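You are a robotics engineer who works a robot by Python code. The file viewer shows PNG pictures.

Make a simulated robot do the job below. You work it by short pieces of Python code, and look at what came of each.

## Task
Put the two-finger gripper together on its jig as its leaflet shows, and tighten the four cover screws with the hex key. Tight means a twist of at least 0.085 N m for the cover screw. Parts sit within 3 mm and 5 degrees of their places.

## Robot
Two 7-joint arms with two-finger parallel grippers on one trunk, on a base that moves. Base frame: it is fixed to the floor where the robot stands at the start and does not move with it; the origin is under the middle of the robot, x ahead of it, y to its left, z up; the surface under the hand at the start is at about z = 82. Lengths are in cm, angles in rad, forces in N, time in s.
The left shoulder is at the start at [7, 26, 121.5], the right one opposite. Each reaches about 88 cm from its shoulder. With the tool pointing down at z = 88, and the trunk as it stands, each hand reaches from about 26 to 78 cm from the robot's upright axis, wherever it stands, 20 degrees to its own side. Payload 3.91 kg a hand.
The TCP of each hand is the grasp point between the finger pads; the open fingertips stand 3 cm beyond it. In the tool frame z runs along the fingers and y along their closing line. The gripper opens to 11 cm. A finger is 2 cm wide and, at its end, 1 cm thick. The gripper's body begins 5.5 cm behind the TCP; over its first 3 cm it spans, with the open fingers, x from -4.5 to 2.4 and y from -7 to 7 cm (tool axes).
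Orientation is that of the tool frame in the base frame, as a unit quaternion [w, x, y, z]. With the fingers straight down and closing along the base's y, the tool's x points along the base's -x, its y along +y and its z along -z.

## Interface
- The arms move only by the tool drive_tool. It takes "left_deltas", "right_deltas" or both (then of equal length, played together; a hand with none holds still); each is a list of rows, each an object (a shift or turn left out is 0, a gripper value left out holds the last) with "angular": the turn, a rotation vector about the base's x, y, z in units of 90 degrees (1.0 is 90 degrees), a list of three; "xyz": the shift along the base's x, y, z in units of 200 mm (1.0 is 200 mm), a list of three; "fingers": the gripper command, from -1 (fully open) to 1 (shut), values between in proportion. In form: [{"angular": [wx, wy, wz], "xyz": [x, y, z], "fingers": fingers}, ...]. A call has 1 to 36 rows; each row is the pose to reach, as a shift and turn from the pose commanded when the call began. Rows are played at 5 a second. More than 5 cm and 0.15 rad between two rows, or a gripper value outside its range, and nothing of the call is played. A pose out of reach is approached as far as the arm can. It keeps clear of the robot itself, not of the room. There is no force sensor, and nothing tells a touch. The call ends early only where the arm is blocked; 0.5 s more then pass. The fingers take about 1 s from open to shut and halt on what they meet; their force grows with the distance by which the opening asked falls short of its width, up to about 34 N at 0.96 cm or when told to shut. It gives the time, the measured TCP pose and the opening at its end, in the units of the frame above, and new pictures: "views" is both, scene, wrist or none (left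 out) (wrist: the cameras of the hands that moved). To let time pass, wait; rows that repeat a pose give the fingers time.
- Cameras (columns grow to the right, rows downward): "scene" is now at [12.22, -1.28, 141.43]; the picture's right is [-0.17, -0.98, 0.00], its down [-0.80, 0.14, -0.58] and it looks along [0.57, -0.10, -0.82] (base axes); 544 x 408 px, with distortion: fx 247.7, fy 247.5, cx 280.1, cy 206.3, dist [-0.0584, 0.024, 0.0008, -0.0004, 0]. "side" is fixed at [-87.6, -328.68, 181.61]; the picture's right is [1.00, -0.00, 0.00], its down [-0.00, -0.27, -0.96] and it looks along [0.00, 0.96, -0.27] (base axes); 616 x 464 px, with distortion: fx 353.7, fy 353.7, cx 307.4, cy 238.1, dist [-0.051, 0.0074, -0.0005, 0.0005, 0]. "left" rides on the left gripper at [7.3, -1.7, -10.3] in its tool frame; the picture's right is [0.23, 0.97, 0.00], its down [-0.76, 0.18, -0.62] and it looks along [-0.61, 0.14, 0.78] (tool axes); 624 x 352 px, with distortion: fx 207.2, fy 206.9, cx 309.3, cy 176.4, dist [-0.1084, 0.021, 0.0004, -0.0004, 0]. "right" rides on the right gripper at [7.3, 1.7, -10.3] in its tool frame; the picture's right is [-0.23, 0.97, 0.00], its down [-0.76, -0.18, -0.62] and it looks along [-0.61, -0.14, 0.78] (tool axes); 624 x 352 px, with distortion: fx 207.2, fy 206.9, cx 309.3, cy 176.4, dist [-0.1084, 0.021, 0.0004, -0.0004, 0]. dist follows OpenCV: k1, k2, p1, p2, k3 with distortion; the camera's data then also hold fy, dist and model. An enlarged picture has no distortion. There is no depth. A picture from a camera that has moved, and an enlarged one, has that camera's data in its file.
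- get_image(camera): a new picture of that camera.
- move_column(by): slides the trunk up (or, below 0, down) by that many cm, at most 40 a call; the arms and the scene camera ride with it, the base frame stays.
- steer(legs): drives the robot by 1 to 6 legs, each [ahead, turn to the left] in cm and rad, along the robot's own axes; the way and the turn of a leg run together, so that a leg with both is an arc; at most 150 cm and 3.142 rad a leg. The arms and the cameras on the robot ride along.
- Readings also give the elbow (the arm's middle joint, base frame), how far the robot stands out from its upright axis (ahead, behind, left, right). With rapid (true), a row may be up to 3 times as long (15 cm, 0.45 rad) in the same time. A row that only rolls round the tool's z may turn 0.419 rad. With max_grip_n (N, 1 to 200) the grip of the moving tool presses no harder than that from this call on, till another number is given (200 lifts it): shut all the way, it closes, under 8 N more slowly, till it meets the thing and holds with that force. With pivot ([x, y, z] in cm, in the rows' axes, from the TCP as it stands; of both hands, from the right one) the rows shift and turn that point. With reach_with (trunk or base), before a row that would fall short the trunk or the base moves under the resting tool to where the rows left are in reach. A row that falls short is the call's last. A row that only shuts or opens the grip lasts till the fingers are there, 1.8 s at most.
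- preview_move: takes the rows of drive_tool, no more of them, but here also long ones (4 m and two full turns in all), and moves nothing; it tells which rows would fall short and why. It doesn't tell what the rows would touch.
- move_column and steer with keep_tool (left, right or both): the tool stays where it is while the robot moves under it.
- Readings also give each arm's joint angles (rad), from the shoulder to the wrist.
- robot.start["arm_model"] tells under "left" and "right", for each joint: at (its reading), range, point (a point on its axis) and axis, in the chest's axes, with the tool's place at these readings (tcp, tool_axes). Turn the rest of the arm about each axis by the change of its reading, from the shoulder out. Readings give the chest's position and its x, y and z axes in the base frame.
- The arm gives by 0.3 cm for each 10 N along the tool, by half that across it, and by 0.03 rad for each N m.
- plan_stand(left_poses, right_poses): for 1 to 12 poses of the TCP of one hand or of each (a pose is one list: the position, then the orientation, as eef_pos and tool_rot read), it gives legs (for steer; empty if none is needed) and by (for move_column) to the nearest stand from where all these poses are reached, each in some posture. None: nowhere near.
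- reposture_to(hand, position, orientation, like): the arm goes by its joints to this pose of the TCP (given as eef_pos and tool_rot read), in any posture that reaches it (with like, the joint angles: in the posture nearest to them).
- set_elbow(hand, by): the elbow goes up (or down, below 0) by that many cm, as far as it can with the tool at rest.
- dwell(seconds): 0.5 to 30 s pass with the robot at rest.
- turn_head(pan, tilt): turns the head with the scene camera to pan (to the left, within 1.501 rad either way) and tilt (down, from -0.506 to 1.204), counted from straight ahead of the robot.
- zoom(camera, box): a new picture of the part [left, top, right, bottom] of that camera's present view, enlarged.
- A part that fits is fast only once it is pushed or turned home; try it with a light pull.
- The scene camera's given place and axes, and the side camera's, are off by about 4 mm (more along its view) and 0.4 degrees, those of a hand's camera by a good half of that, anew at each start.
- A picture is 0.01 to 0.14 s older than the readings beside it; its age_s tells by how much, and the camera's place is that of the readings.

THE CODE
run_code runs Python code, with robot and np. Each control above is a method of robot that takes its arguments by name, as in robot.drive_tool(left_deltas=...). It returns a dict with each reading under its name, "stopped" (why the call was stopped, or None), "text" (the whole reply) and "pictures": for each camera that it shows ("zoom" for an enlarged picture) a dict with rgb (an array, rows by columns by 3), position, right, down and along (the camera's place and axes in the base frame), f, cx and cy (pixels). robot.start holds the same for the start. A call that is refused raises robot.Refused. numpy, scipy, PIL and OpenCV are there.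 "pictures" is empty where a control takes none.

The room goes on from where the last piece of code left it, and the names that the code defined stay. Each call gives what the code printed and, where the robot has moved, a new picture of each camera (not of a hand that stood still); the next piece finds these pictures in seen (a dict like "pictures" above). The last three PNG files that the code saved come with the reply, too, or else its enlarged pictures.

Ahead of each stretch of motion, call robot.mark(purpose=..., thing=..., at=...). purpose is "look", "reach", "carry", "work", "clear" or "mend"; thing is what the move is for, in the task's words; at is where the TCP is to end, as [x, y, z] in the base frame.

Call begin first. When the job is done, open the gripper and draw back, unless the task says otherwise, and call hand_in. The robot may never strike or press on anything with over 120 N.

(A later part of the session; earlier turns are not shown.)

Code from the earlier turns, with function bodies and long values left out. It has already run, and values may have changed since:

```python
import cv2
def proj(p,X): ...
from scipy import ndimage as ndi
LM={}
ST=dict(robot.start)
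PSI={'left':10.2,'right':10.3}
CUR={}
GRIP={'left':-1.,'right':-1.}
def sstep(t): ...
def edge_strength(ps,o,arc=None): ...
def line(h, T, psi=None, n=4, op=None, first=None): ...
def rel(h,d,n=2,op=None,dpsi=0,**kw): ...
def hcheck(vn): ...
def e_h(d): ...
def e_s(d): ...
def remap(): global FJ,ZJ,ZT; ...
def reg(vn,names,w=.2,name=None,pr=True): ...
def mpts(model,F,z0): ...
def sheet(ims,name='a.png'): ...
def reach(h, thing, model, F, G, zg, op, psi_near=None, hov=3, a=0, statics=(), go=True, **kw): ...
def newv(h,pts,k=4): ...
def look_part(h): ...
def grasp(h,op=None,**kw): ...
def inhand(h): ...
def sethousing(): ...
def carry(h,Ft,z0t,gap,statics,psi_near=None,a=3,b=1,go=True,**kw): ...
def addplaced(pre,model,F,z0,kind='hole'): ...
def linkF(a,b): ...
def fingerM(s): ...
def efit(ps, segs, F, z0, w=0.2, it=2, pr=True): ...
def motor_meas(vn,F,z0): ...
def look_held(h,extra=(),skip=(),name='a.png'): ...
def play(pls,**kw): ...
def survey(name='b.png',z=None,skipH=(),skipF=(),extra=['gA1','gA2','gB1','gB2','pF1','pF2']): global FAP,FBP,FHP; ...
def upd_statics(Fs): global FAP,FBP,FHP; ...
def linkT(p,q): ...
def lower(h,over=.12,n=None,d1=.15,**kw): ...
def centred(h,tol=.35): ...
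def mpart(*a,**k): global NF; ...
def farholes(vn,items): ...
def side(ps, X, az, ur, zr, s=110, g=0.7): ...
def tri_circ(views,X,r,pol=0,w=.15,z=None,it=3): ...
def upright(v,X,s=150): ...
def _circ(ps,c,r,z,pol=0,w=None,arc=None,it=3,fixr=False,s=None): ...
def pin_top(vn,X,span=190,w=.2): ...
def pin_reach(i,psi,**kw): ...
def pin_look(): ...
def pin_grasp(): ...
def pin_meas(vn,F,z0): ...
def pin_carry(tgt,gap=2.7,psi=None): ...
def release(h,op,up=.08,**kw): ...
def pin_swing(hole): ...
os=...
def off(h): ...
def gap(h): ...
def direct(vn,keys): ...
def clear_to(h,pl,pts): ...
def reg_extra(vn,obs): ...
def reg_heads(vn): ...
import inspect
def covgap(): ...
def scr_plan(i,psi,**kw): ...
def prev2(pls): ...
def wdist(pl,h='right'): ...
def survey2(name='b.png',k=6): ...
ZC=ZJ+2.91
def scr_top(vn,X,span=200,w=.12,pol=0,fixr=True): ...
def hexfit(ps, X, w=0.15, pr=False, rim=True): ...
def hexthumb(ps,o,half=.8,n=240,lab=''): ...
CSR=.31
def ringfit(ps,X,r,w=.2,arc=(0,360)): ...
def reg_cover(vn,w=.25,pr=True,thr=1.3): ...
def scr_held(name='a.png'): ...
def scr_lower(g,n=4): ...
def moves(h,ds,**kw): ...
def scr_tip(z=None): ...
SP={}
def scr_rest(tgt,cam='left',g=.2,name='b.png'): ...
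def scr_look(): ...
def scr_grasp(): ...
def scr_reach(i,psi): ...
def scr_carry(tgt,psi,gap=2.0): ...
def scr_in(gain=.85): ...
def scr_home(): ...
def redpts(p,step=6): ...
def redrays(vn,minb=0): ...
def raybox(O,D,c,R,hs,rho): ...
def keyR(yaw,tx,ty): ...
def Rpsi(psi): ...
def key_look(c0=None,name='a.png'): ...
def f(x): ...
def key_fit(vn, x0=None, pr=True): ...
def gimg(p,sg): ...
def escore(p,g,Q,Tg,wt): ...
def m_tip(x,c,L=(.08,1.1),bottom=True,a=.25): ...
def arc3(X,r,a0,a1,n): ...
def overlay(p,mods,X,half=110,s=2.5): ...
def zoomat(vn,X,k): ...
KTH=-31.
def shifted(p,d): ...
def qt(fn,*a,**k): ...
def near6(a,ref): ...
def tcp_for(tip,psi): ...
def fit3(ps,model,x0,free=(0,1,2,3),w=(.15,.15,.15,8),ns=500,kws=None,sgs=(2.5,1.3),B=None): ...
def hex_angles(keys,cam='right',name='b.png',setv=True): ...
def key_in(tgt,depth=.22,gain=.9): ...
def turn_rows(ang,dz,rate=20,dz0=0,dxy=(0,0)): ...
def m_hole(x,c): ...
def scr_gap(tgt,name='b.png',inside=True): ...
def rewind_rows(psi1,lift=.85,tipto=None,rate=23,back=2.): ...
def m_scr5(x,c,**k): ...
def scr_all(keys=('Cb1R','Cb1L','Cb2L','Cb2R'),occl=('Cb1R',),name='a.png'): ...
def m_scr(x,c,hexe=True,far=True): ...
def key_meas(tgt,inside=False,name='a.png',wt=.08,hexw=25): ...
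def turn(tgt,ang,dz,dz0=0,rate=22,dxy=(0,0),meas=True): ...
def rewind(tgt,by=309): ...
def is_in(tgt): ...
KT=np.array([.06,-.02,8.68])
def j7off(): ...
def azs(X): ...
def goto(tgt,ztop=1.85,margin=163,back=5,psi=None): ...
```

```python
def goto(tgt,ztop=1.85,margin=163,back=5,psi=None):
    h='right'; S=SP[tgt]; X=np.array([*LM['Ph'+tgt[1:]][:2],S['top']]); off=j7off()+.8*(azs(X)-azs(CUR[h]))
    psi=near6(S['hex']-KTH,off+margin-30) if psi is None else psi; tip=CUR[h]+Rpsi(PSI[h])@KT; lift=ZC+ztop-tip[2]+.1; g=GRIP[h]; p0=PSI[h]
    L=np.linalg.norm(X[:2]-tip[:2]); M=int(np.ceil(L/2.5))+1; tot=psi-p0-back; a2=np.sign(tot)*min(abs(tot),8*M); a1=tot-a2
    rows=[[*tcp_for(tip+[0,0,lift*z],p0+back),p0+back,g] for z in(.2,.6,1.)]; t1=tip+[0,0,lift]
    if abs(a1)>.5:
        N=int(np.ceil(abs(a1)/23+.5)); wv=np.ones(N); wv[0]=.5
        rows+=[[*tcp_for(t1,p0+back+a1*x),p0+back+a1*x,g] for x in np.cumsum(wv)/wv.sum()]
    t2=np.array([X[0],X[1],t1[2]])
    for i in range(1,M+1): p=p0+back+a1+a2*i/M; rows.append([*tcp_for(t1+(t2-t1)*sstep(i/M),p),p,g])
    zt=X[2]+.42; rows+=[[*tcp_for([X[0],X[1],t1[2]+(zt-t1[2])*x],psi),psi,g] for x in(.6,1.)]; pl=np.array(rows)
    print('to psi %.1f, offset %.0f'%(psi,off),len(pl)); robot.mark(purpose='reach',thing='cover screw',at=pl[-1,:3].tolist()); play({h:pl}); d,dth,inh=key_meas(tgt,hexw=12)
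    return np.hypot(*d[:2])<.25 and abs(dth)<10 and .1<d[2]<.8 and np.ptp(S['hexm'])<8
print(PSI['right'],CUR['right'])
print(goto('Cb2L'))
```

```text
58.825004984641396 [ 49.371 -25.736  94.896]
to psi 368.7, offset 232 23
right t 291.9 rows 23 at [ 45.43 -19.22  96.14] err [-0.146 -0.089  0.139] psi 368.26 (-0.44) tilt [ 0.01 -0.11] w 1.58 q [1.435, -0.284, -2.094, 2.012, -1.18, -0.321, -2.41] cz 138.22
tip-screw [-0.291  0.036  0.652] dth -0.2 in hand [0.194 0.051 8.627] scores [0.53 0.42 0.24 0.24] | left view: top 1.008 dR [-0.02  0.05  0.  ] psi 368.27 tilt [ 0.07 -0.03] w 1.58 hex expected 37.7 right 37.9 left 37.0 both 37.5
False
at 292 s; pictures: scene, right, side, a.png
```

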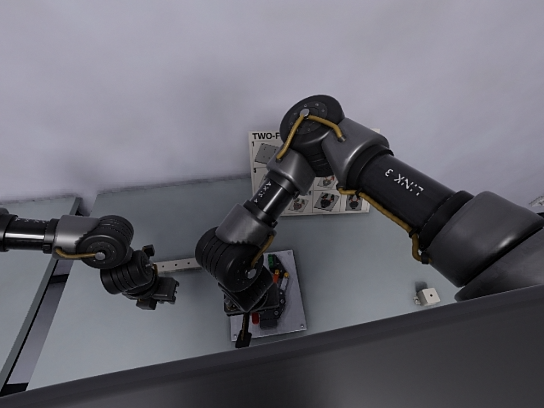

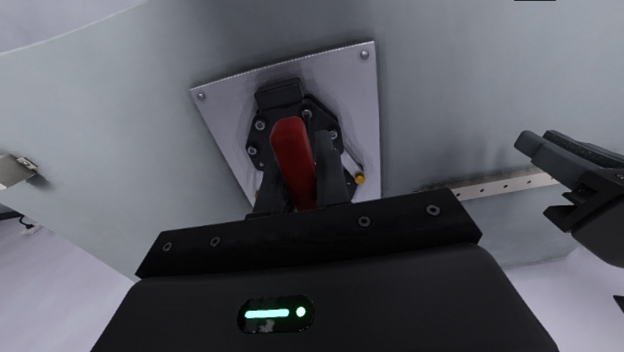

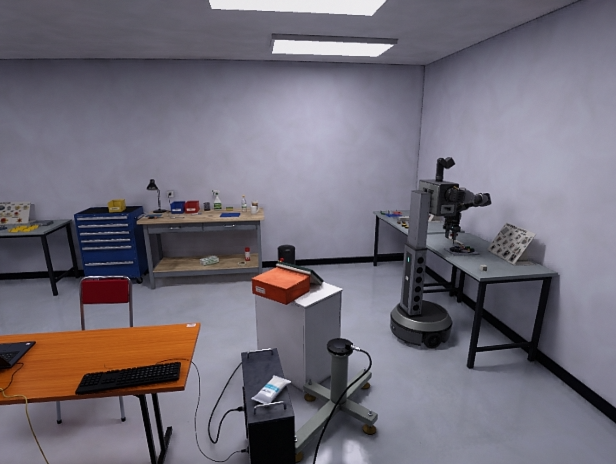

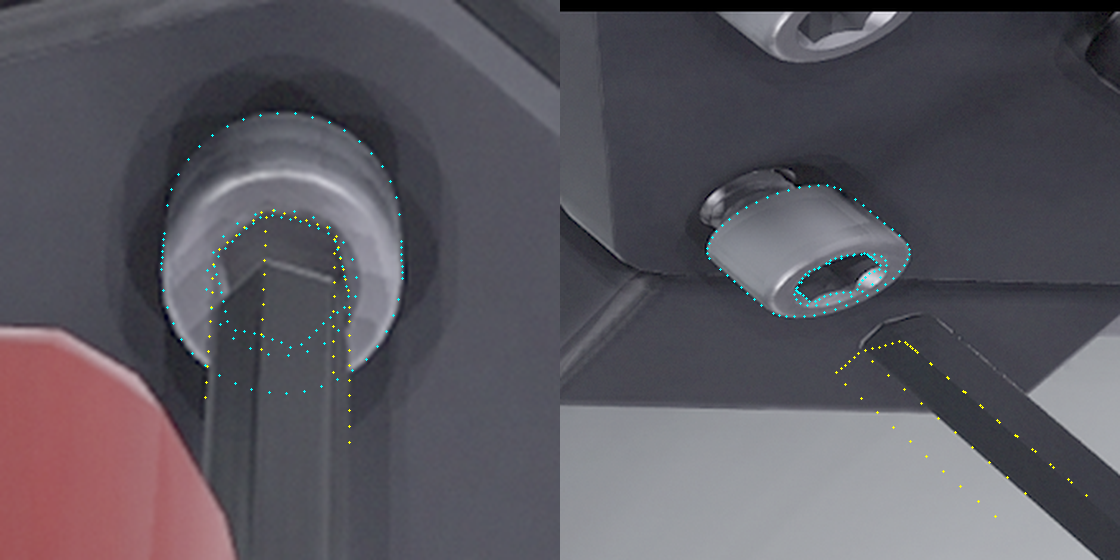

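```python
src=inspect.getsource(key_meas)
old=src[src.index("    xt,s3=fit3([pR],m_tip"):src.index("    inh=(xt[:3]-t)@R")]
new='''    if inside: xt,s4=fit3([pR,pL],m_tip,[*tip0,psi+KTH],free=(0,1),w=(.2,.2,0,0),ns=600,kws=[dict(a=.245,bottom=False,L=(L0+.1,L0+1.6))]*2); s3=s4
    else:
        xt,s3=fit3([pR,pL],m_tip,[*tip0,psi+KTH],free=(0,1),w=(.2,.2,0,0),ns=700,kws=[dict(a=.245,bottom=False,L=(.2,1.7))]*2)
        xt,s4=fit3([pR,pL],m_tip,xt,free=(0,1,2),w=(.025,.025,.17,0),ns=400,kws=[dict(a=.245)]*2)
'''
KMSRC=src.replace(old,new); exec(KMSRC); key_meas('Cb2L',hexw=12)
```

```text
tip-screw [-0.039  0.004  0.572] dth 0.1 in hand [-0.051 -0.017  8.707] scores [0.53 0.42 0.34 0.32] | left view: top 1.008 dR [-0.02  0.05  0.  ] psi 368.27 tilt [ 0.07 -0.03] w 1.58 hex expected 37.5 right 38.0 left 36.1 both 37.2
at 292 s; pictures: a.png
```

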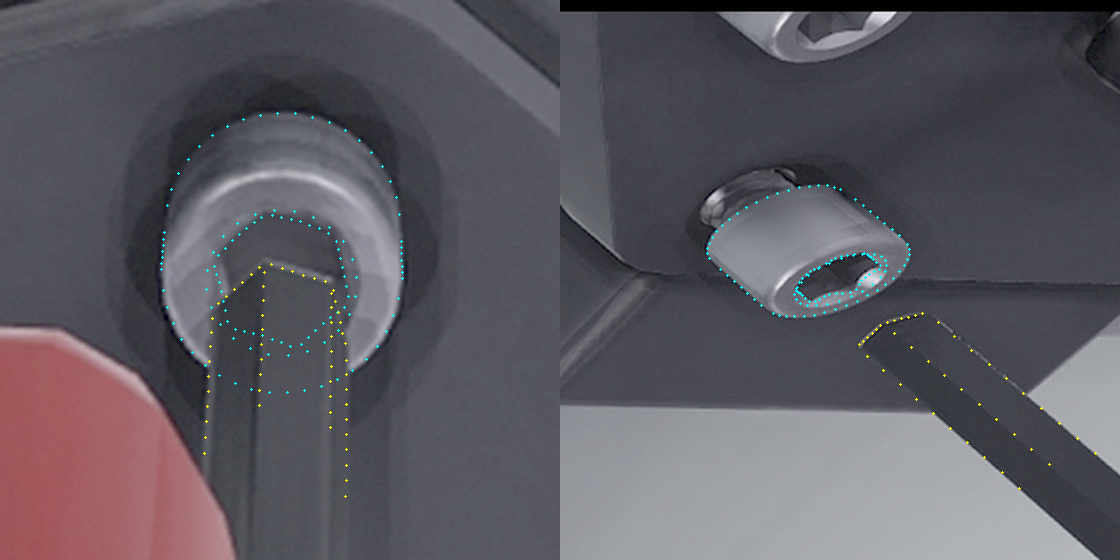

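```python
def upd_KT(tgt,w=.8):
    global KT
    i=SP[tgt]['inh']; KT=np.array([KT[0]+w*(i[0]-KT[0]),KT[1]+.5*(i[1]-KT[1]),KT[2]])
def room(): return np.degrees(2.87-ST['right_joint angles'][6])
def stroke(tgt,ang=None,first=False):
    upd_KT(tgt); key_in(tgt,depth=.33); S=SP[tgt]
    if not is_in(tgt): print('NOT IN'); return False
    upd_KT(tgt,.5); ang=min(room(),ang or 999); dz0=float(np.clip(-.38-S['d'][2],-.08,.04))
    turn(tgt,-ang,-(ang-9)/3600,dz0=dz0); S['net']=S.get('net',0)+ang-9; upd_KT(tgt,.5); print('net %.0f'%S['net'])
    return abs(ST['right_gripper_width']-1.58)<.025 and is_in(tgt)
def rewind(tgt,by=309):
    S=SP[tgt]; S['top']+=.01; S['hex0']=S['hex']
    pl=rewind_rows(PSI['right']+by,lift=.8,back=5); robot.mark(purpose='work',thing='cover screw',at=pl[-1,:3].tolist()); play({'right':pl}); d,dth,inh=key_meas(tgt,hexw=12)
    return np.hypot(*d[:2])<.22 and abs(dth)<8 and .1<d[2]<.8 and np.ptp(S['hexm'])<9 and np.linalg.norm(inh-KT)<.2
if stroke('Cb2L'):
    os.replace('a.png','b.png'); scr_gap('Cb2L',name='c.png'); print(rewind('Cb2L'))
```

```text
right t 292.9 rows 4 at [ 45.47 -19.2   95.24] err [ 0.018 -0.054 -0.038] psi 368.26 (0.08) tilt [-0.1  -0.24] w 1.58 q [1.415, -0.283, -2.11, 1.988, -1.169, -0.33, -2.435] cz 138.22
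tip-screw [-0.015  0.019 -0.295] dth 0.1 in hand [-0.008 -0.019  8.68 ] scores [0.53 0.44 0.28 0.28] | left view: top 0.986 dR [0.01 0.08 0.  ] psi 368.24 tilt [-0.01 -0.15] w 1.58 
right t 296.4 rows 15 at [ 45.63 -19.16  95.03] err [ 0.138 -0.036 -0.093] psi 64.68 (0.40) tilt [0. 0.] w 1.58 q [1.323, -0.234, -2.014, 1.976, -1.311, -0.37, 2.838] cz 138.24
turned in all 304
tip-screw [ 0.018  0.016 -0.416] dth -9.0 in hand [0.009 0.024 8.68 ] scores [0.49 0.41 0.31 0.31] | left view: top 0.914 dR [-0.06  0.06  0.  ] psi 64.64 tilt [ 0.08 -0.2 ] w 1.58 
net 295
top 0.943 hole 0.138 gap 0.205 [0.4  0.37]
right t 300.5 rows 18 at [ 45.51 -19.17  95.91] err [-0.037 -0.056  0.027] psi 373.55 (-0.09) tilt [0.09 0.24] w 1.58 q [1.429, -0.281, -2.1, 2.009, -1.173, -0.33, -2.51] cz 138.23
tip-screw [-0.013  0.081  0.379] dth 4.2 in hand [-0.01   0.031  8.683] scores [0.51 0.39 0.29 0.28] | left view: top 0.881 dR [-0.01  0.01  0.  ] psi 373.54 tilt [0.09 0.19] w 1.58 hex expected 42.7 right 39.5 left 38.1 both 38.4
True
at 300 s; pictures: scene, right, side, b.png, c.png, a.png
```

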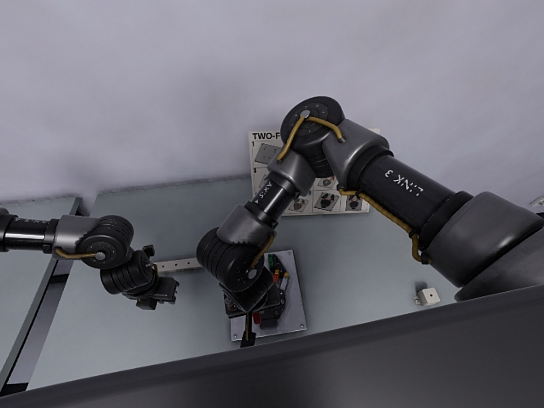

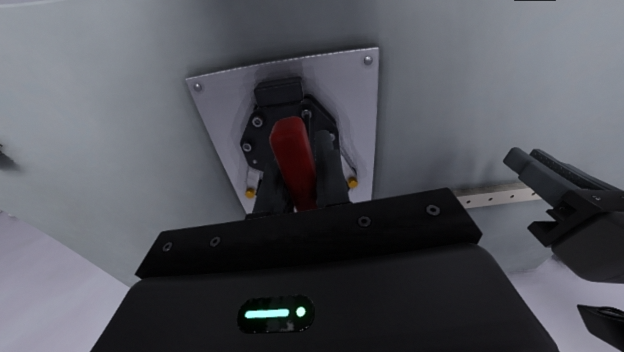

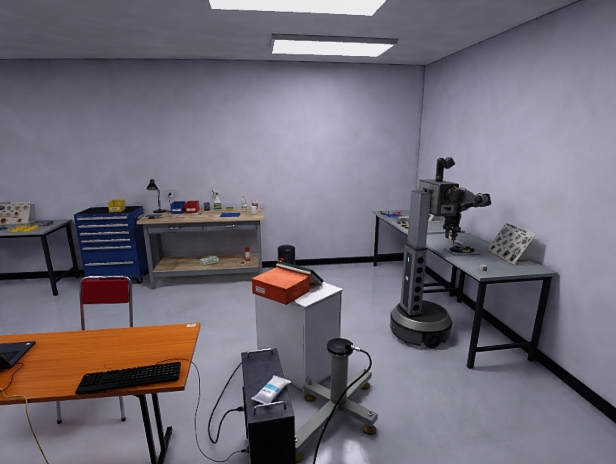

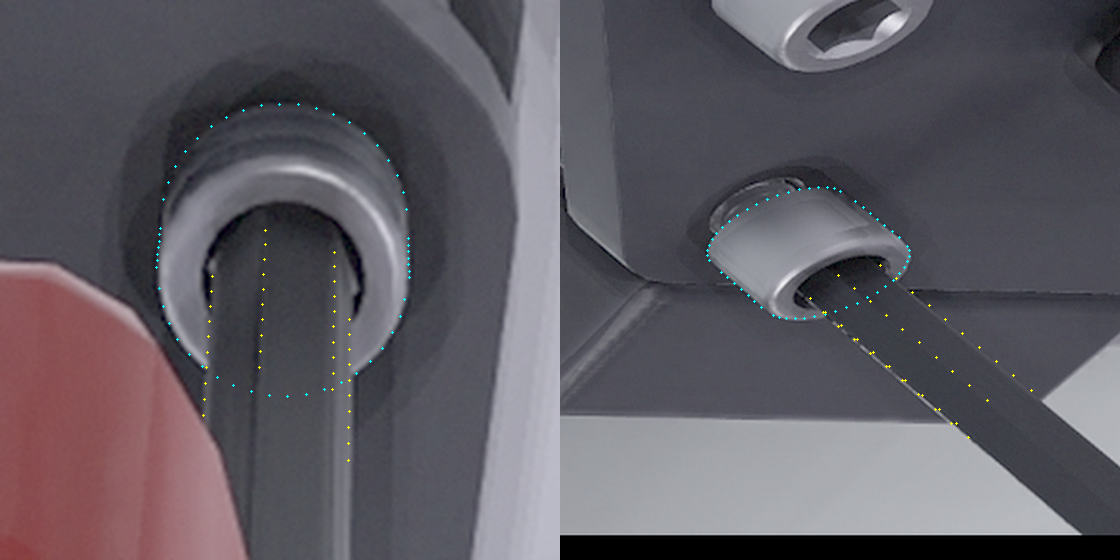

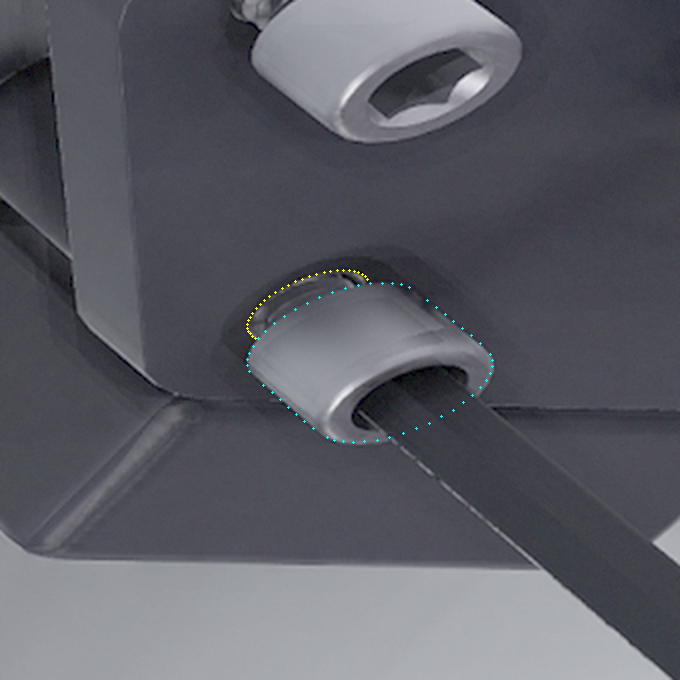

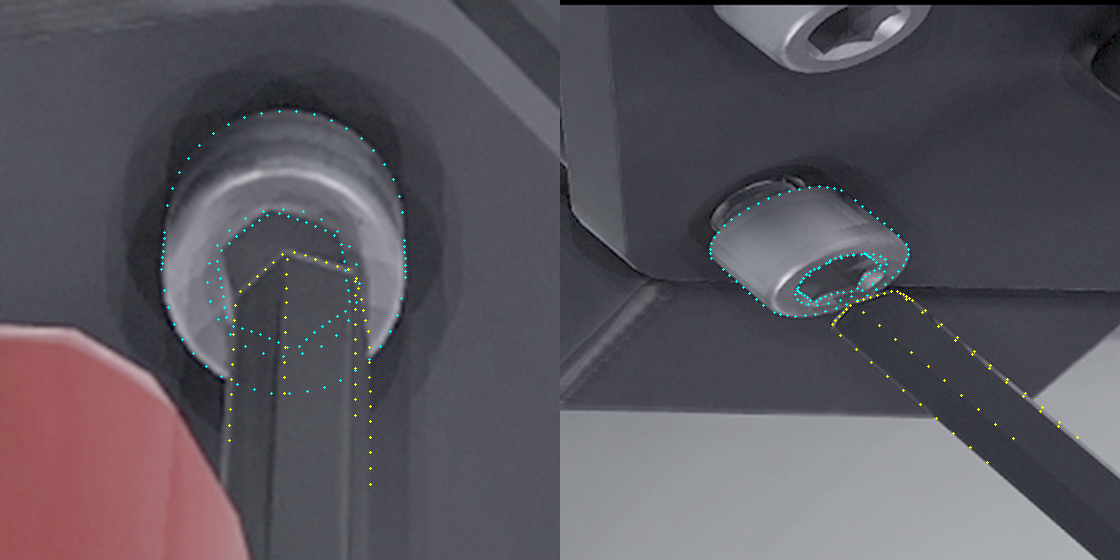

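```python
ok=stroke('Cb2L')
if ok:
    os.replace('a.png','b.png'); scr_gap('Cb2L',name='c.png')
    if rewind('Cb2L'):
        os.replace('a.png','b.png'); ok=stroke('Cb2L'); scr_gap('Cb2L',name='c.png'); print(ok)
```

```text
right t 301.5 rows 4 at [ 45.5  -19.31  95.07] err [-0.003 -0.097 -0.111] psi 369.29 (-0.07) tilt [0.1  0.12] w 1.58 q [1.408, -0.276, -2.108, 1.991, -1.173, -0.342, -2.452] cz 138.23
tip-screw [-0.019 -0.015 -0.348] dth -0.2 in hand [0.02  0.008 8.68 ] scores [0.53 0.4  0.28 0.28] | left view: top 0.914 dR [0.05 0.04 0.  ] psi 369.19 tilt [0.1  0.19] w 1.58 
right t 305.0 rows 15 at [ 45.55 -19.19  95.14] err [0.037 0.008 0.093] psi 64.01 (-0.26) tilt [0.04 0.16] w 1.58 q [1.36, -0.25, -2.059, 1.981, -1.246, -0.36, 2.854] cz 138.27
turned in all 609
tip-screw [ 0.025  0.019 -0.281] dth -8.9 in hand [-0.091  0.021  8.68 ] scores [0.48 0.35 0.3  0.3 ] | left view: top 0.826 dR [-0.03  0.02  0.  ] psi 64.07 tilt [0.08 0.15] w 1.58 
net 591
top 0.863 hole 0.127 gap 0.136 [0.35 0.44]
right t 309.1 rows 18 at [ 45.39 -19.18  95.74] err [-0.088  0.054 -0.205] psi 372.97 (-0.10) tilt [-0.01  0.11] w 1.58 q [1.429, -0.283, -2.094, 2.014, -1.183, -0.328, -2.494] cz 138.0
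tip-screw [-0.145  0.055  0.309] dth 2.9 in hand [0.009 0.051 8.727] scores [0.48 0.36 0.31 0.26] | left view: top 0.837 dR [ 0.02 -0.01  0.  ] psi 373.13 tilt [0.05 0.11] w 1.58 hex expected 42.0 right 40.5 left 37.7 both 39.2
right t 310.2 rows 4 at [ 45.56 -19.23  95.34] err [ 0.041 -0.01   0.186] psi 370.21 (-0.01) tilt [-0.02  0.23] w 1.58 q [1.415, -0.274, -2.1, 2.0, -1.18, -0.337, -2.466] cz 138.0
tip-screw [ 0.005 -0.031 -0.113] dth 0.2 in hand [0.015 0.028 8.68 ] scores [0.5  0.35 0.26 0.26] | left view: top 0.834 dR [0.   0.02 0.  ] psi 370.37 tilt [-0.02  0.25] w 1.58 
NOT IN
top 0.880 hole 0.145 gap 0.134 [0.35 0.43]
False
at 310 s; pictures: scene, right, side, b.png, a.png, c.png
```

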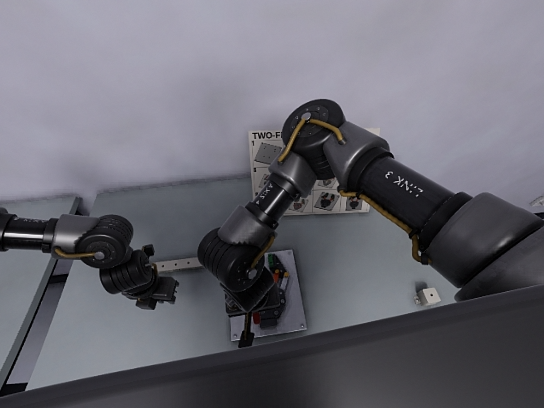

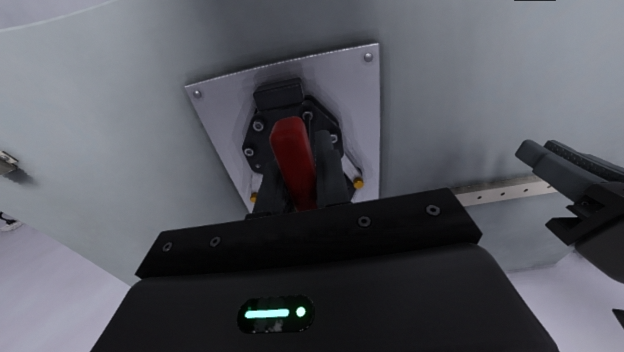

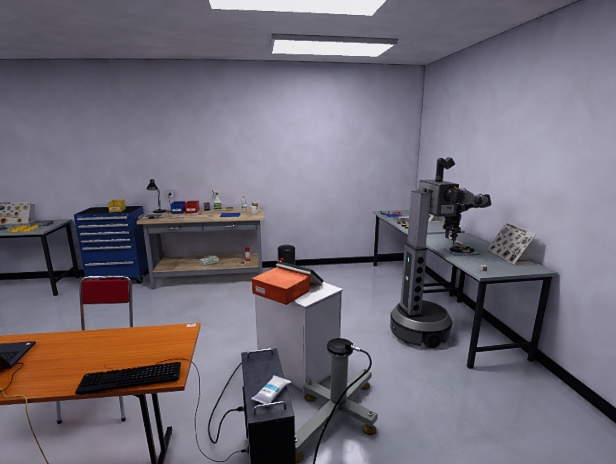

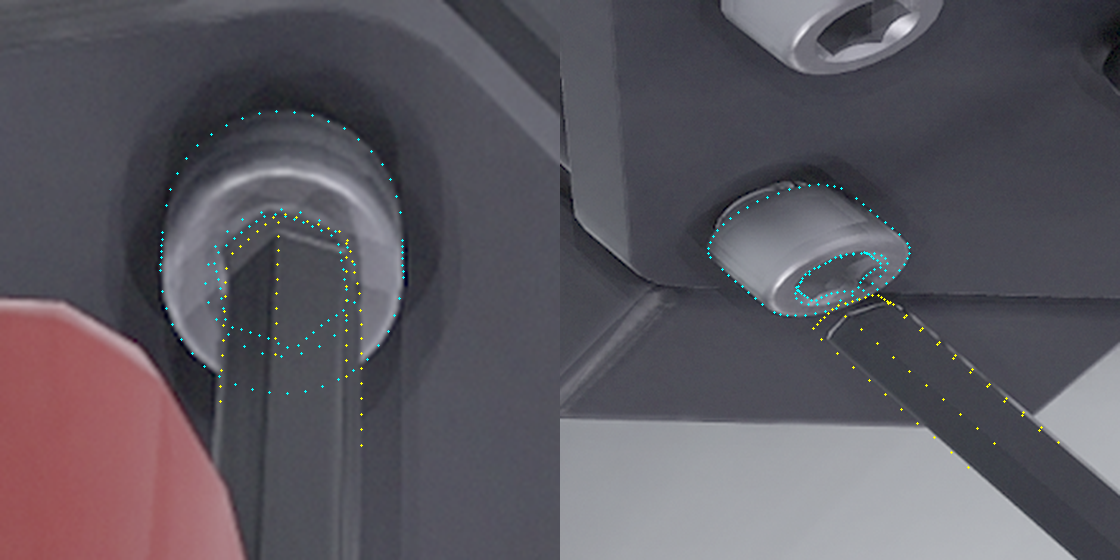

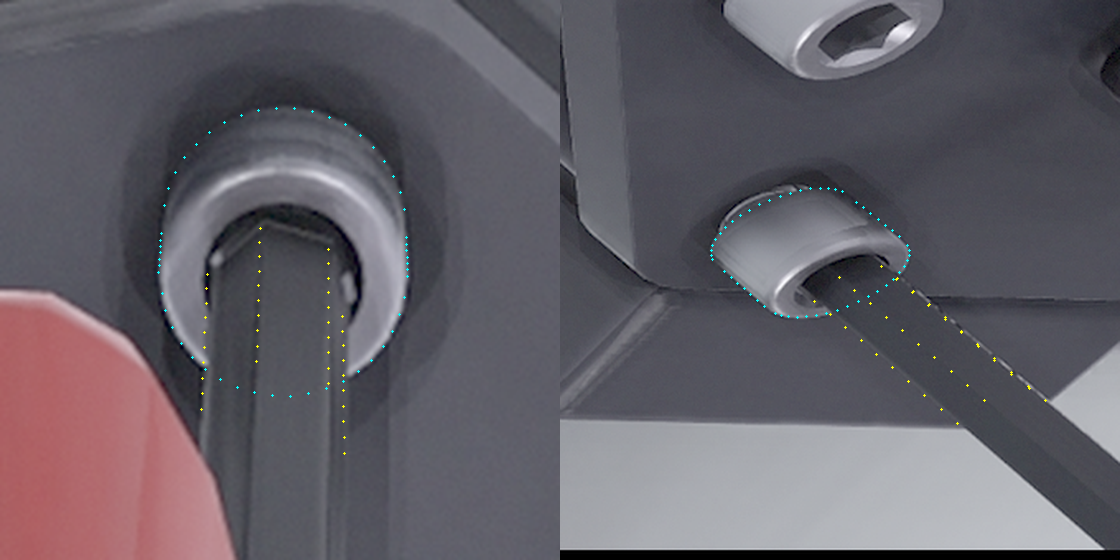

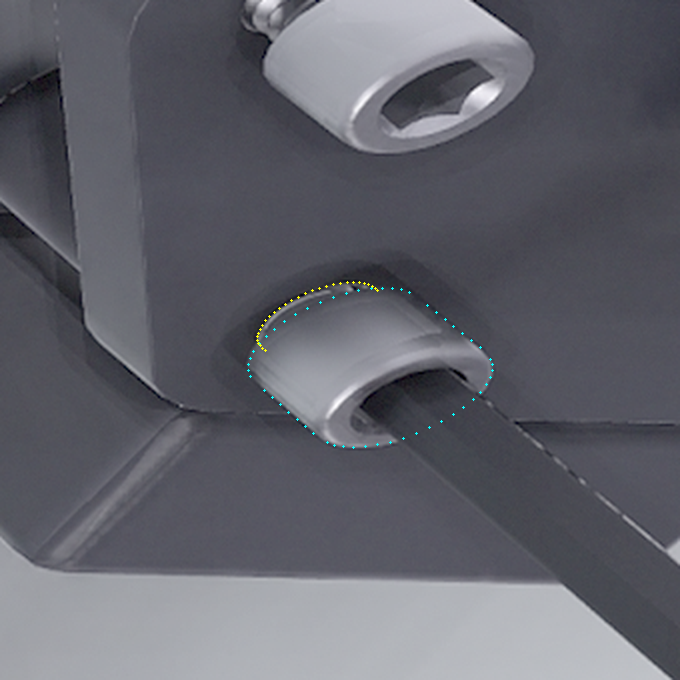

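```python
S=SP['Cb2L']; X=np.array([*LM['Phb2L'][:2],S['top']])
xt,sc=fit3([S['pR'],S['pL']],m_tip,[*X,PSI['right']+KTH],free=(0,1,2),w=(.07,.07,.08,0),ns=900,kws=[dict(a=.245,L=(.1,1.7)),dict(a=.245,bottom=False,L=(.2,2.))]); d=xt[:3]-X; print(d.round(3),sc)
d=np.clip(d[:2],-.05,.05)
moves('right',[(-d[0]*1.3,-d[1]*1.3,-.03),(-d[0]*1.3,-d[1]*1.3,-.2)]); key_meas('Cb2L',inside=True)
```

```text
[ 0.011 -0.018 -0.017] 0.28441405798003017
right t 310.9 rows 2 at [ 45.61 -19.32  95.03] err [ 0.077 -0.089 -0.093] psi 370.21 (-0.16) tilt [-0.13  0.22] w 1.58 q [1.41, -0.271, -2.103, 1.995, -1.175, -0.34, -2.475] cz 138.0
tip-screw [-0.016 -0.027 -0.411] dth 0.1 in hand [0.045 0.045 8.68 ] scores [0.5  0.35 0.26 0.26] | left view: top 0.824 dR [0.   0.09 0.  ] psi 370.31 tilt [-0.06  0.28] w 1.58
at 311 s; pictures: scene, side, a.png
```

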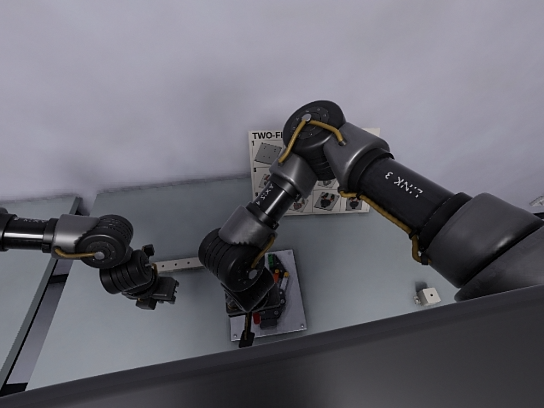

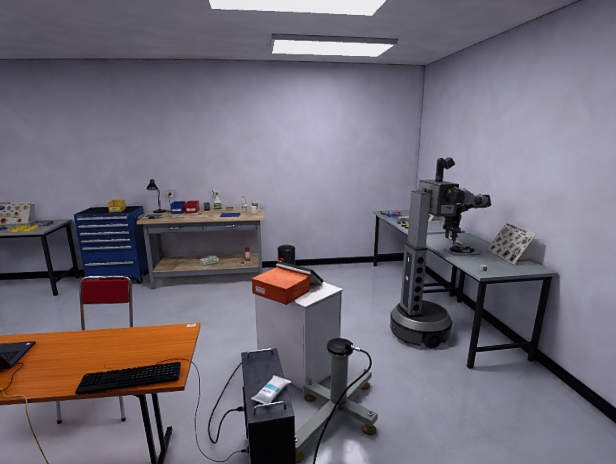

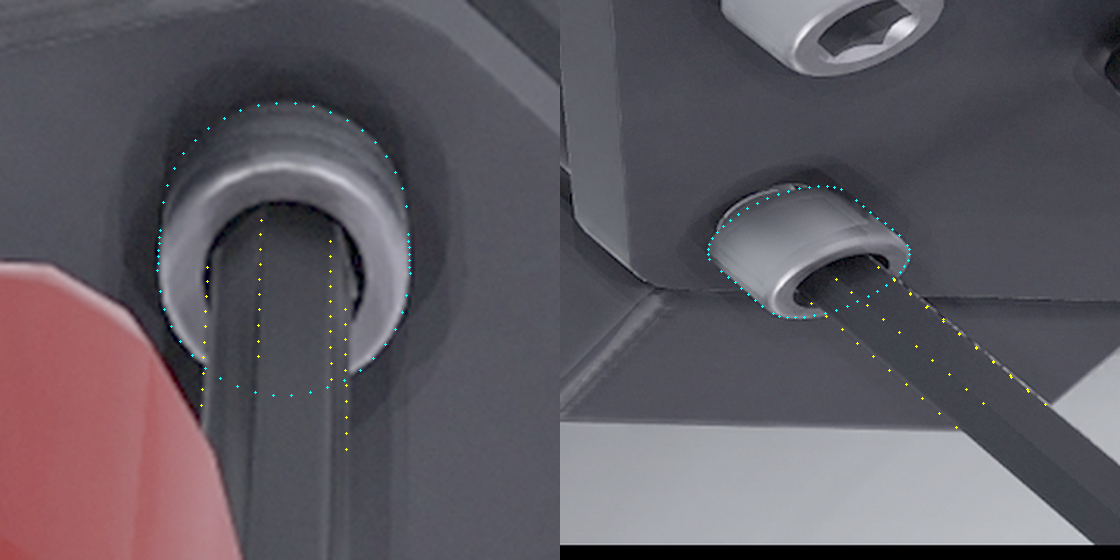

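```python
KT=np.array([.02,.01,8.68]); S=SP['Cb2L']; ang=room()
turn('Cb2L',-ang,-.083,dxy=(0,.03)); S['net']+=ang-9; scr_gap('Cb2L',name='c.png'); print(S['net'],S['turned'],SP['Cb1R']['turned'])
```

```text
right t 314.5 rows 15 at [ 45.58 -19.2   95.02] err [0.019 0.015 0.078] psi 64.42 (0.36) tilt [-0.06  0.1 ] w 1.58 q [1.354, -0.248, -2.051, 1.977, -1.258, -0.36, 2.845] cz 138.15
turned in all 915
tip-screw [ 0.026  0.02  -0.38 ] dth -9.0 in hand [-0.017  0.028  8.68 ] scores [0.45 0.35 0.29 0.29] | left view: top 0.746 dR [-0.01  0.09  0.  ] psi 64.39 tilt [ 0.05 -0.07] w 1.58 
top 0.770 hole 0.123 gap 0.048 [0.36 0.28]
888.128190382951 914.6247407773233 938.4237566427018
at 314 s; pictures: scene, right, side, a.png, c.png
```

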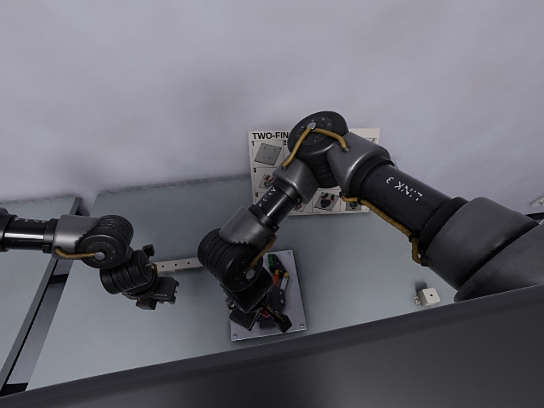

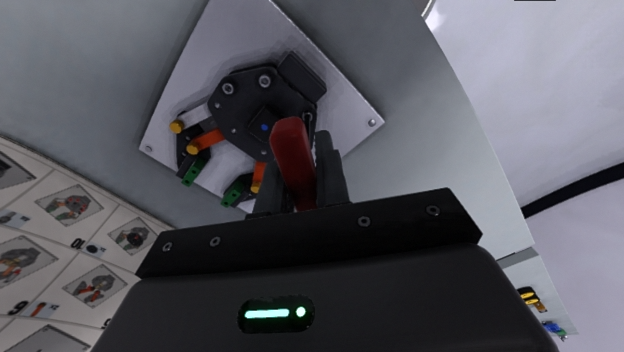

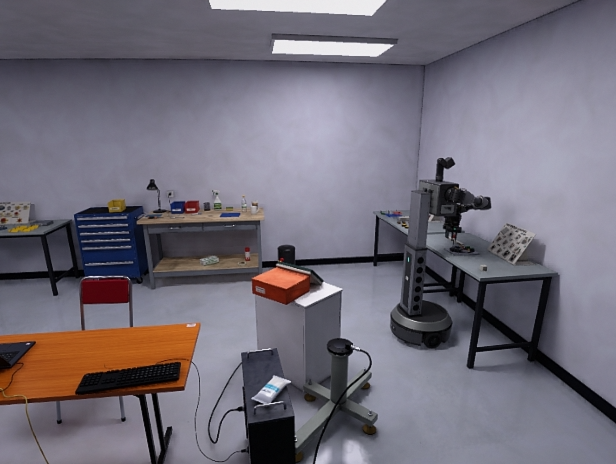

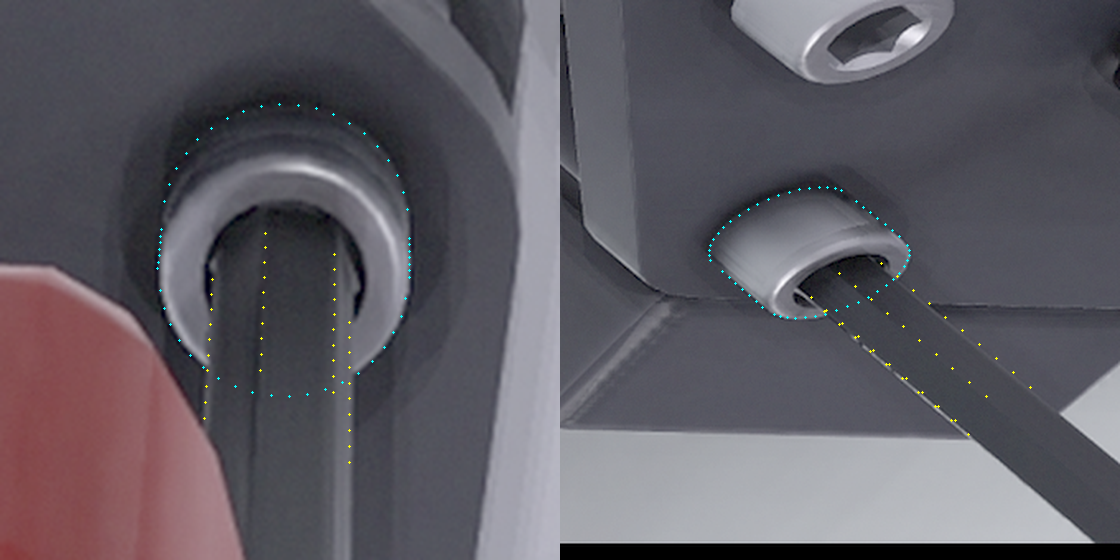

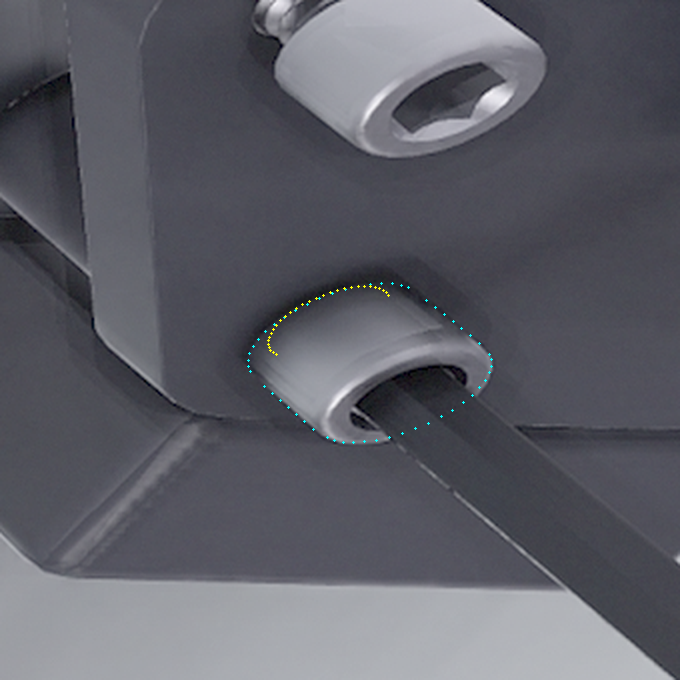

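```python
def gimg(p,sg):
    im=np.log(p['rgb'].astype(np.float32)+15); g=np.stack([ndi.gaussian_filter(im,(sg,sg,0),order=o) for o in((0,1,0),(1,0,0))],2)
    return g*p['mask'][:,:,None,None] if 'mask' in p else g
def masked(p,X,hx):
    m=np.ones(p['rgb'].shape[:2],np.float32); c=p['position']; az=np.arctan2(*(c-X)[1::-1]); Q,_,w=m_scr([*X,hx],c,hexe='near',far=False); Q=Q[-42:][w[-42:]>.6]
    for q in proj(p,np.r_[Q,arc3(X,CSR,az-1,az+1,20)[0]]): cv2.circle(m,(int(round(q[0])),int(round(q[1]))),3,.12,-1)
    q=dict(p); q['mask']=ndi.gaussian_filter(m,1); return q
KMSRC=KMSRC.replace("xt,s4=fit3([pR,pL],m_tip,xt,free=(0,1,2),w=(.025,.025,.17,0),ns=400,kws=[dict(a=.245)]*2)","xt,s4=fit3([masked(pR,X,S['hex']),pL],m_tip,xt,free=(0,1,2),w=(.04,.04,.17,0),ns=900,kws=[dict(a=.245),dict(a=.245,L=(.08,2.0))])"); exec(KMSRC)
def turn(tgt,ang,dz,dz0=0,rate=22,dxy=(0,0),meas=True):
    pl=turn_rows(ang,dz,rate,dz0,dxy); p0=PSI['right']; robot.mark(purpose='work',thing='cover screw',at=pl[-1,:3].tolist())
    play({'right':pl}); S=SP[tgt]; S['turned']=S.get('turned',0)+p0-PSI['right']; S['hex']=(PSI['right']+KTH+6)%60; S['top']+=dz; print('turned in all %.0f'%S['turned'])
    if meas: key_meas(tgt,inside=True)
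SP['Cb2L']['hex']=(PSI['right']+KTH+6)%60
print(goto('Cb1L',ztop=1.55))
```

```text
to psi 369.3, offset 226 21
right t 319.0 rows 21 at [ 48.14 -16.91  95.99] err [ 0.153 -0.247 -0.011] psi 368.83 (-0.47) tilt [0. 0.] w 1.58 q [1.438, -0.271, -2.065, 1.89, -1.171, -0.262, -2.546] cz 138.19
tip-screw [ 0.125 -0.06   0.365] dth 0.3 in hand [-0.006  0.042  8.731] scores [0.51 0.44 0.26 0.26] | left view: top 1.023 dR [-0.04  0.08  0.  ] psi 368.86 tilt [ 0.02 -0.03] w 1.58 hex expected 38.3 right 37.9 left 37.5 both 37.2
True
at 319 s; pictures: scene, right, side, a.png
```

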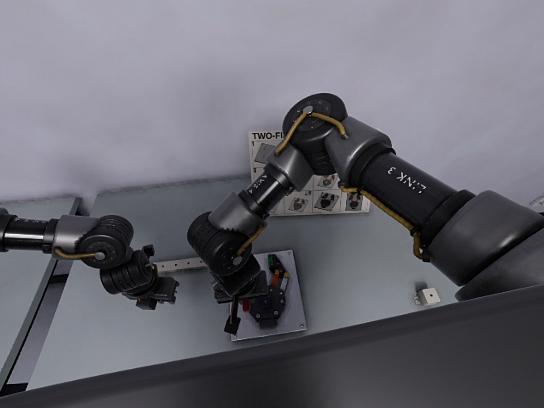

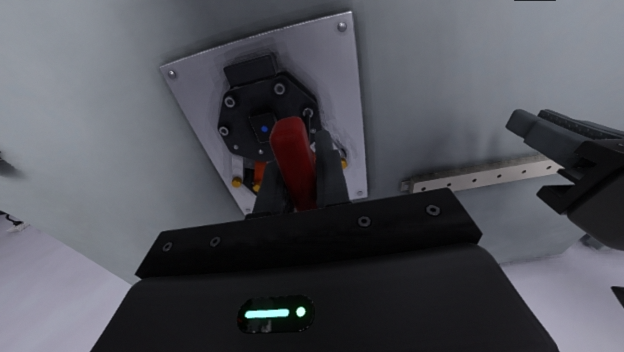

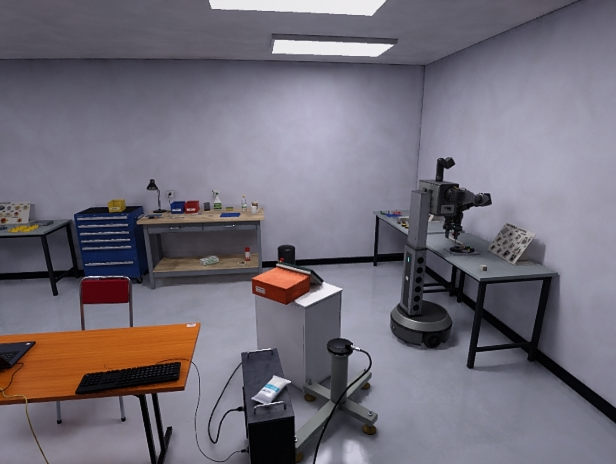

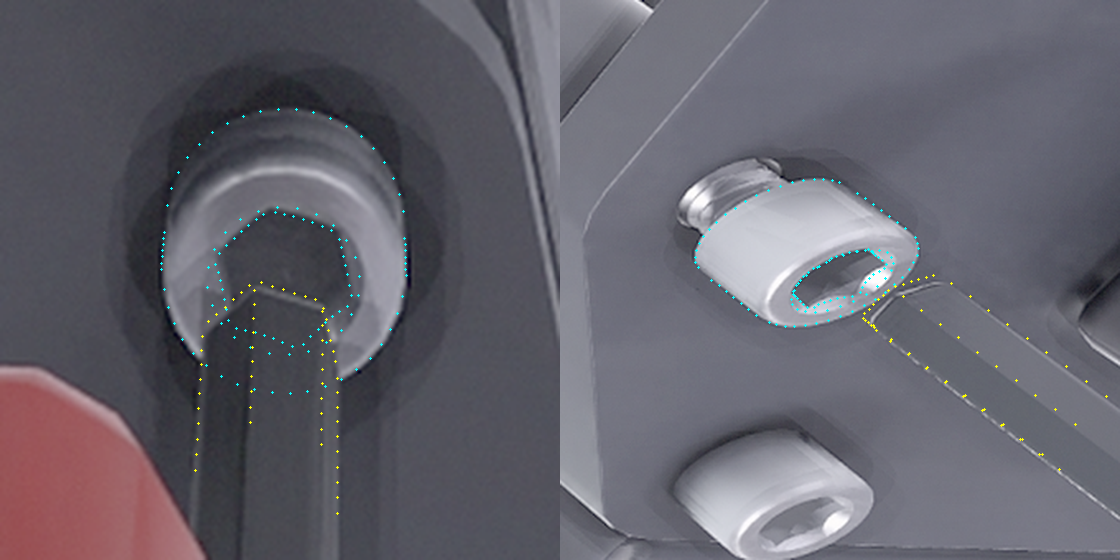

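```python
def gimg(p,sg):
    im=np.log(p['rgb'].astype(np.float32)+15); gx,gy=[ndi.gaussian_filter(im,(.9,.9,0),order=o) for o in((0,1,0),(1,0,0))]
    S=np.stack([(gx*gx).mean(2),(gx*gy).mean(2),(gy*gy).mean(2)],2)
    if 'mask' in p: S=S*p['mask'][:,:,None]**2
    nrm=(S[...,0]+S[...,2]+1e-9)**.5; S=S/nrm[...,None]
    return ndi.gaussian_filter(S,(sg+.2,sg+.2,0))
def escore(p,g,Q,Tg,wt):
    a=proj(p,Q); b=proj(p,Q+Tg*.01)-a; n=np.c_[-b[:,1],b[:,0]]; n/=np.linalg.norm(n,axis=1)[:,None]+1e-12
    H,W=g.shape[:2]; x=np.clip(a[:,0],0,W-1.001); y=np.clip(a[:,1],0,H-1.001); i=y.astype(int); j=x.astype(int); fy=(y-i)[:,None]; fx=(x-j)[:,None]
    G=g[i,j]*(1-fy)*(1-fx)+g[i+1,j]*fy*(1-fx)+g[i,j+1]*(1-fy)*fx+g[i+1,j+1]*fy*fx
    al=G[:,0]*n[:,0]**2+2*G[:,1]*n[:,0]*n[:,1]+G[:,2]*n[:,1]**2; v=np.maximum(2*al-G[:,0]-G[:,2],0)
    return (v**.5*wt).sum()/wt.sum()
key_meas('Cb1L',hexw=12)
```

```text
tip-screw [ 0.12  -0.055  0.424] dth 0.8 in hand [-0.003  0.048  8.671] scores [0.45 0.4  0.27 0.27] | left view: top 1.023 dR [-0.04  0.08  0.  ] psi 368.86 tilt [ 0.02 -0.03] w 1.58 hex expected 37.5 right 35.9 left 39.7 both 37.0
at 319 s; pictures: a.png
```

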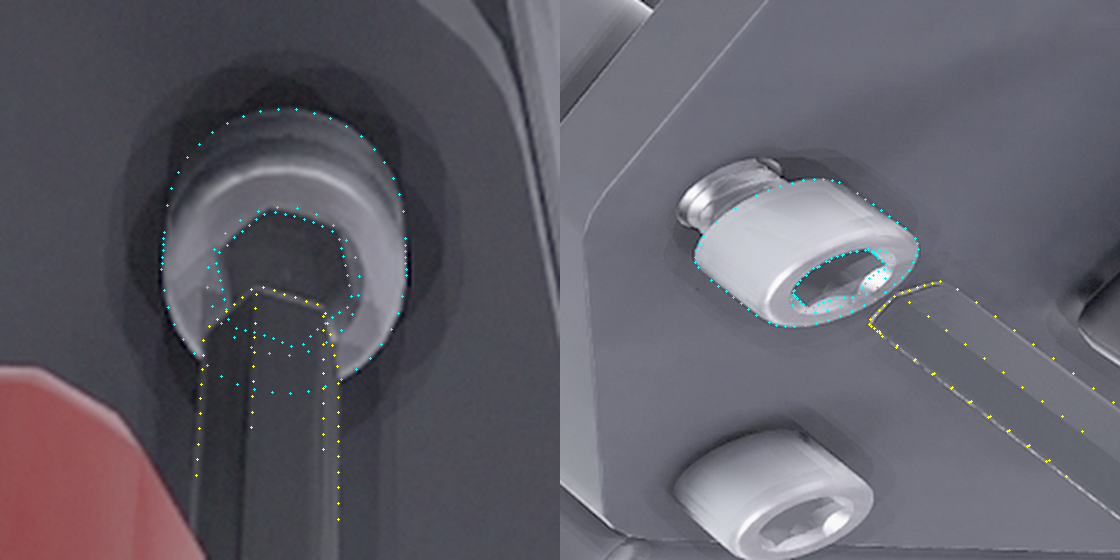

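```python
def rewind(tgt,by=306):
    S=SP[tgt]; S['top']+=.01; S['hex0']=S['hex']
    pl=rewind_rows(PSI['right']+by,lift=.8,back=3); robot.mark(purpose='work',thing='cover screw',at=pl[-1,:3].tolist()); play({'right':pl}); d,dth,inh=key_meas(tgt,hexw=12)
    return np.hypot(*d[:2])<.22 and abs(dth)<8 and .1<d[2]<.8 and np.ptp(S['hexm'])<9 and np.linalg.norm(inh-KT)<.2
def stroke(tgt,ang=None):
    upd_KT(tgt); key_in(tgt,depth=.34); S=SP[tgt]
    if not is_in(tgt): print('NOT IN'); return False
    dxy=np.clip(Rpsi(PSI['right'])[:2,:2]@(S['inh'][:2]-KT[:2]),-.05,.05)
    ang=min(room(),ang or 999); dz0=float(np.clip(-.38-S['d'][2],-.08,.04))
    turn(tgt,-ang,-(ang-6)/3600,dz0=dz0,dxy=dxy); S['net']=S.get('net',0)+ang-6; upd_KT(tgt,.5); print('net %.0f'%S['net'])
    return abs(ST['right_gripper_width']-1.58)<.025 and is_in(tgt)
def three(tgt,n=3):
    for i in range(n):
        if os.path.exists('a.png'): os.replace('a.png','b.png')
        if not stroke(tgt): return False
        if i<n-1 and not rewind(tgt): return False
    scr_gap(tgt,name='c.png'); return True
SP['Cb2L']['net']=897
print(three('Cb1L'))
```

```text
right t 320.3 rows 4 at [ 47.91 -16.68  95.23] err [-0.07   0.026 -0.002] psi 368.49 (0.47) tilt [ 0.01 -0.11] w 1.58 q [1.421, -0.276, -2.077, 1.873, -1.166, -0.272, -2.546] cz 138.19
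tip-screw [-0.015  0.008 -0.311] dth 0.3 in hand [-0.052  0.019  8.68 ] scores [0.45 0.41 0.26 0.26] | left view: top 0.989 dR [-0.06  0.01  0.  ] psi 368.29 tilt [ 0.08 -0.01] w 1.58 
right t 324.1 rows 16 at [ 48.09 -16.62  95.09] err [ 0.13   0.041 -0.026] psi 58.05 (0.08) tilt [-0.14 -0.21] w 1.58 q [1.342, -0.239, -2.002, 1.845, -1.264, -0.309, 2.822] cz 138.49
turned in all 310
tip-screw [-0.025 -0.03  -0.382] dth -6.1 in hand [ 0.072 -0.041  8.68 ] scores [0.44 0.38 0.31 0.31] | left view: top 0.936 dR [-0.1   0.08  0.  ] psi 57.97 tilt [-0.21 -0.02] w 1.58 
net 304
right t 328.3 rows 18 at [ 48.08 -16.66  95.85] err [ 0.082 -0.032 -0.065] psi 363.67 (-0.30) tilt [0.11 0.12] w 1.58 q [1.417, -0.267, -2.056, 1.88, -1.187, -0.276, -2.471] cz 138.46
tip-screw [ 0.037 -0.019  0.415] dth -5.0 in hand [ 0.04  -0.036  8.598] scores [0.44 0.39 0.31 0.3 ] | left view: top 0.894 dR [-0.16  0.    0.  ] psi 363.88 tilt [0.1  0.15] w 1.58 hex expected 33.1 right 34.6 left 37.8 both 38.0
right t 329.4 rows 4 at [ 47.94 -16.68  95.15] err [-0.053 -0.037  0.065] psi 368.49 (-0.34) tilt [0.11 0.12] w 1.58 q [1.408, -0.271, -2.075, 1.866, -1.169, -0.281, -2.564] cz 138.46
tip-screw [ 0.003 -0.005 -0.39 ] dth -0.2 in hand [ 0.054 -0.021  8.68 ] scores [0.45 0.4  0.26 0.26] | left view: top 0.931 dR [0.01 0.03 0.  ] psi 368.64 tilt [0.11 0.12] w 1.58 
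right t 333.9 rows 16 at [ 47.85 -16.75  95.02] err [-0.106 -0.115 -0.022] psi 57.64 (0.35) tilt [-0.01  0.26] w 1.58 q [1.36, -0.241, -2.009, 1.864, -1.253, -0.309, 2.847] cz 138.0
turned in all 621
tip-screw [-0.026 -0.041 -0.389] dth -6.0 in hand [ 0.031 -0.021  8.68 ] scores [0.44 0.36 0.31 0.31] | left view: top 0.858 dR [0.02 0.07 0.  ] psi 57.60 tilt [-0.01  0.29] w 1.58 
net 610
right t 338.0 rows 18 at [ 47.82 -16.74  95.79] err [-0.154 -0.019 -0.043] psi 363.67 (0.06) tilt [0.11 0.12] w 1.58 q [1.426, -0.271, -2.054, 1.892, -1.187, -0.272, -2.45] cz 138.02
tip-screw [-0.083 -0.035  0.448] dth -3.6 in hand [-0.024 -0.026  8.607] scores [0.43 0.38 0.32 0.3 ] | left view: top 0.865 dR [0.02 0.06 0.  ] psi 363.46 tilt [0.03 0.06] w 1.58 hex expected 32.6 right 36.1 left 36.1 both 35.7
right t 339.0 rows 4 at [ 47.93 -16.65  95.12] err [ 0.002 -0.004  0.102] psi 366.88 (-0.20) tilt [-0.12  0.11] w 1.58 q [1.414, -0.272, -2.073, 1.871, -1.169, -0.279, -2.529] cz 138.03
tip-screw [-0.013  0.007 -0.381] dth -0.2 in hand [-0.027 -0.026  8.68 ] scores [0.45 0.37 0.27 0.27] | left view: top 0.808 dR [-0.08  0.07  0.  ] psi 366.85 tilt [0.09 0.1 ] w 1.58 
right t 342.6 rows 16 at [ 47.98 -16.74  94.87] err [ 0.067 -0.077 -0.097] psi 57.64 (0.14) tilt [0.05 0.16] w 1.58 q [1.347, -0.243, -2.014, 1.85, -1.255, -0.316, 2.834] cz 138.39
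turned in all 930
tip-screw [-0.036 -0.042 -0.428] dth -5.9 in hand [ 0.014 -0.014  8.68 ] scores [0.42 0.35 0.31 0.31] | left view: top 0.756 dR [-0.06 -0.01  0.  ] psi 57.74 tilt [0.11 0.1 ] w 1.58 
net 913
top 0.766 hole 0.048 gap 0.118 [0.35 0.35]
True
at 343 s; pictures: scene, right, side, b.png, a.png, c.png
```

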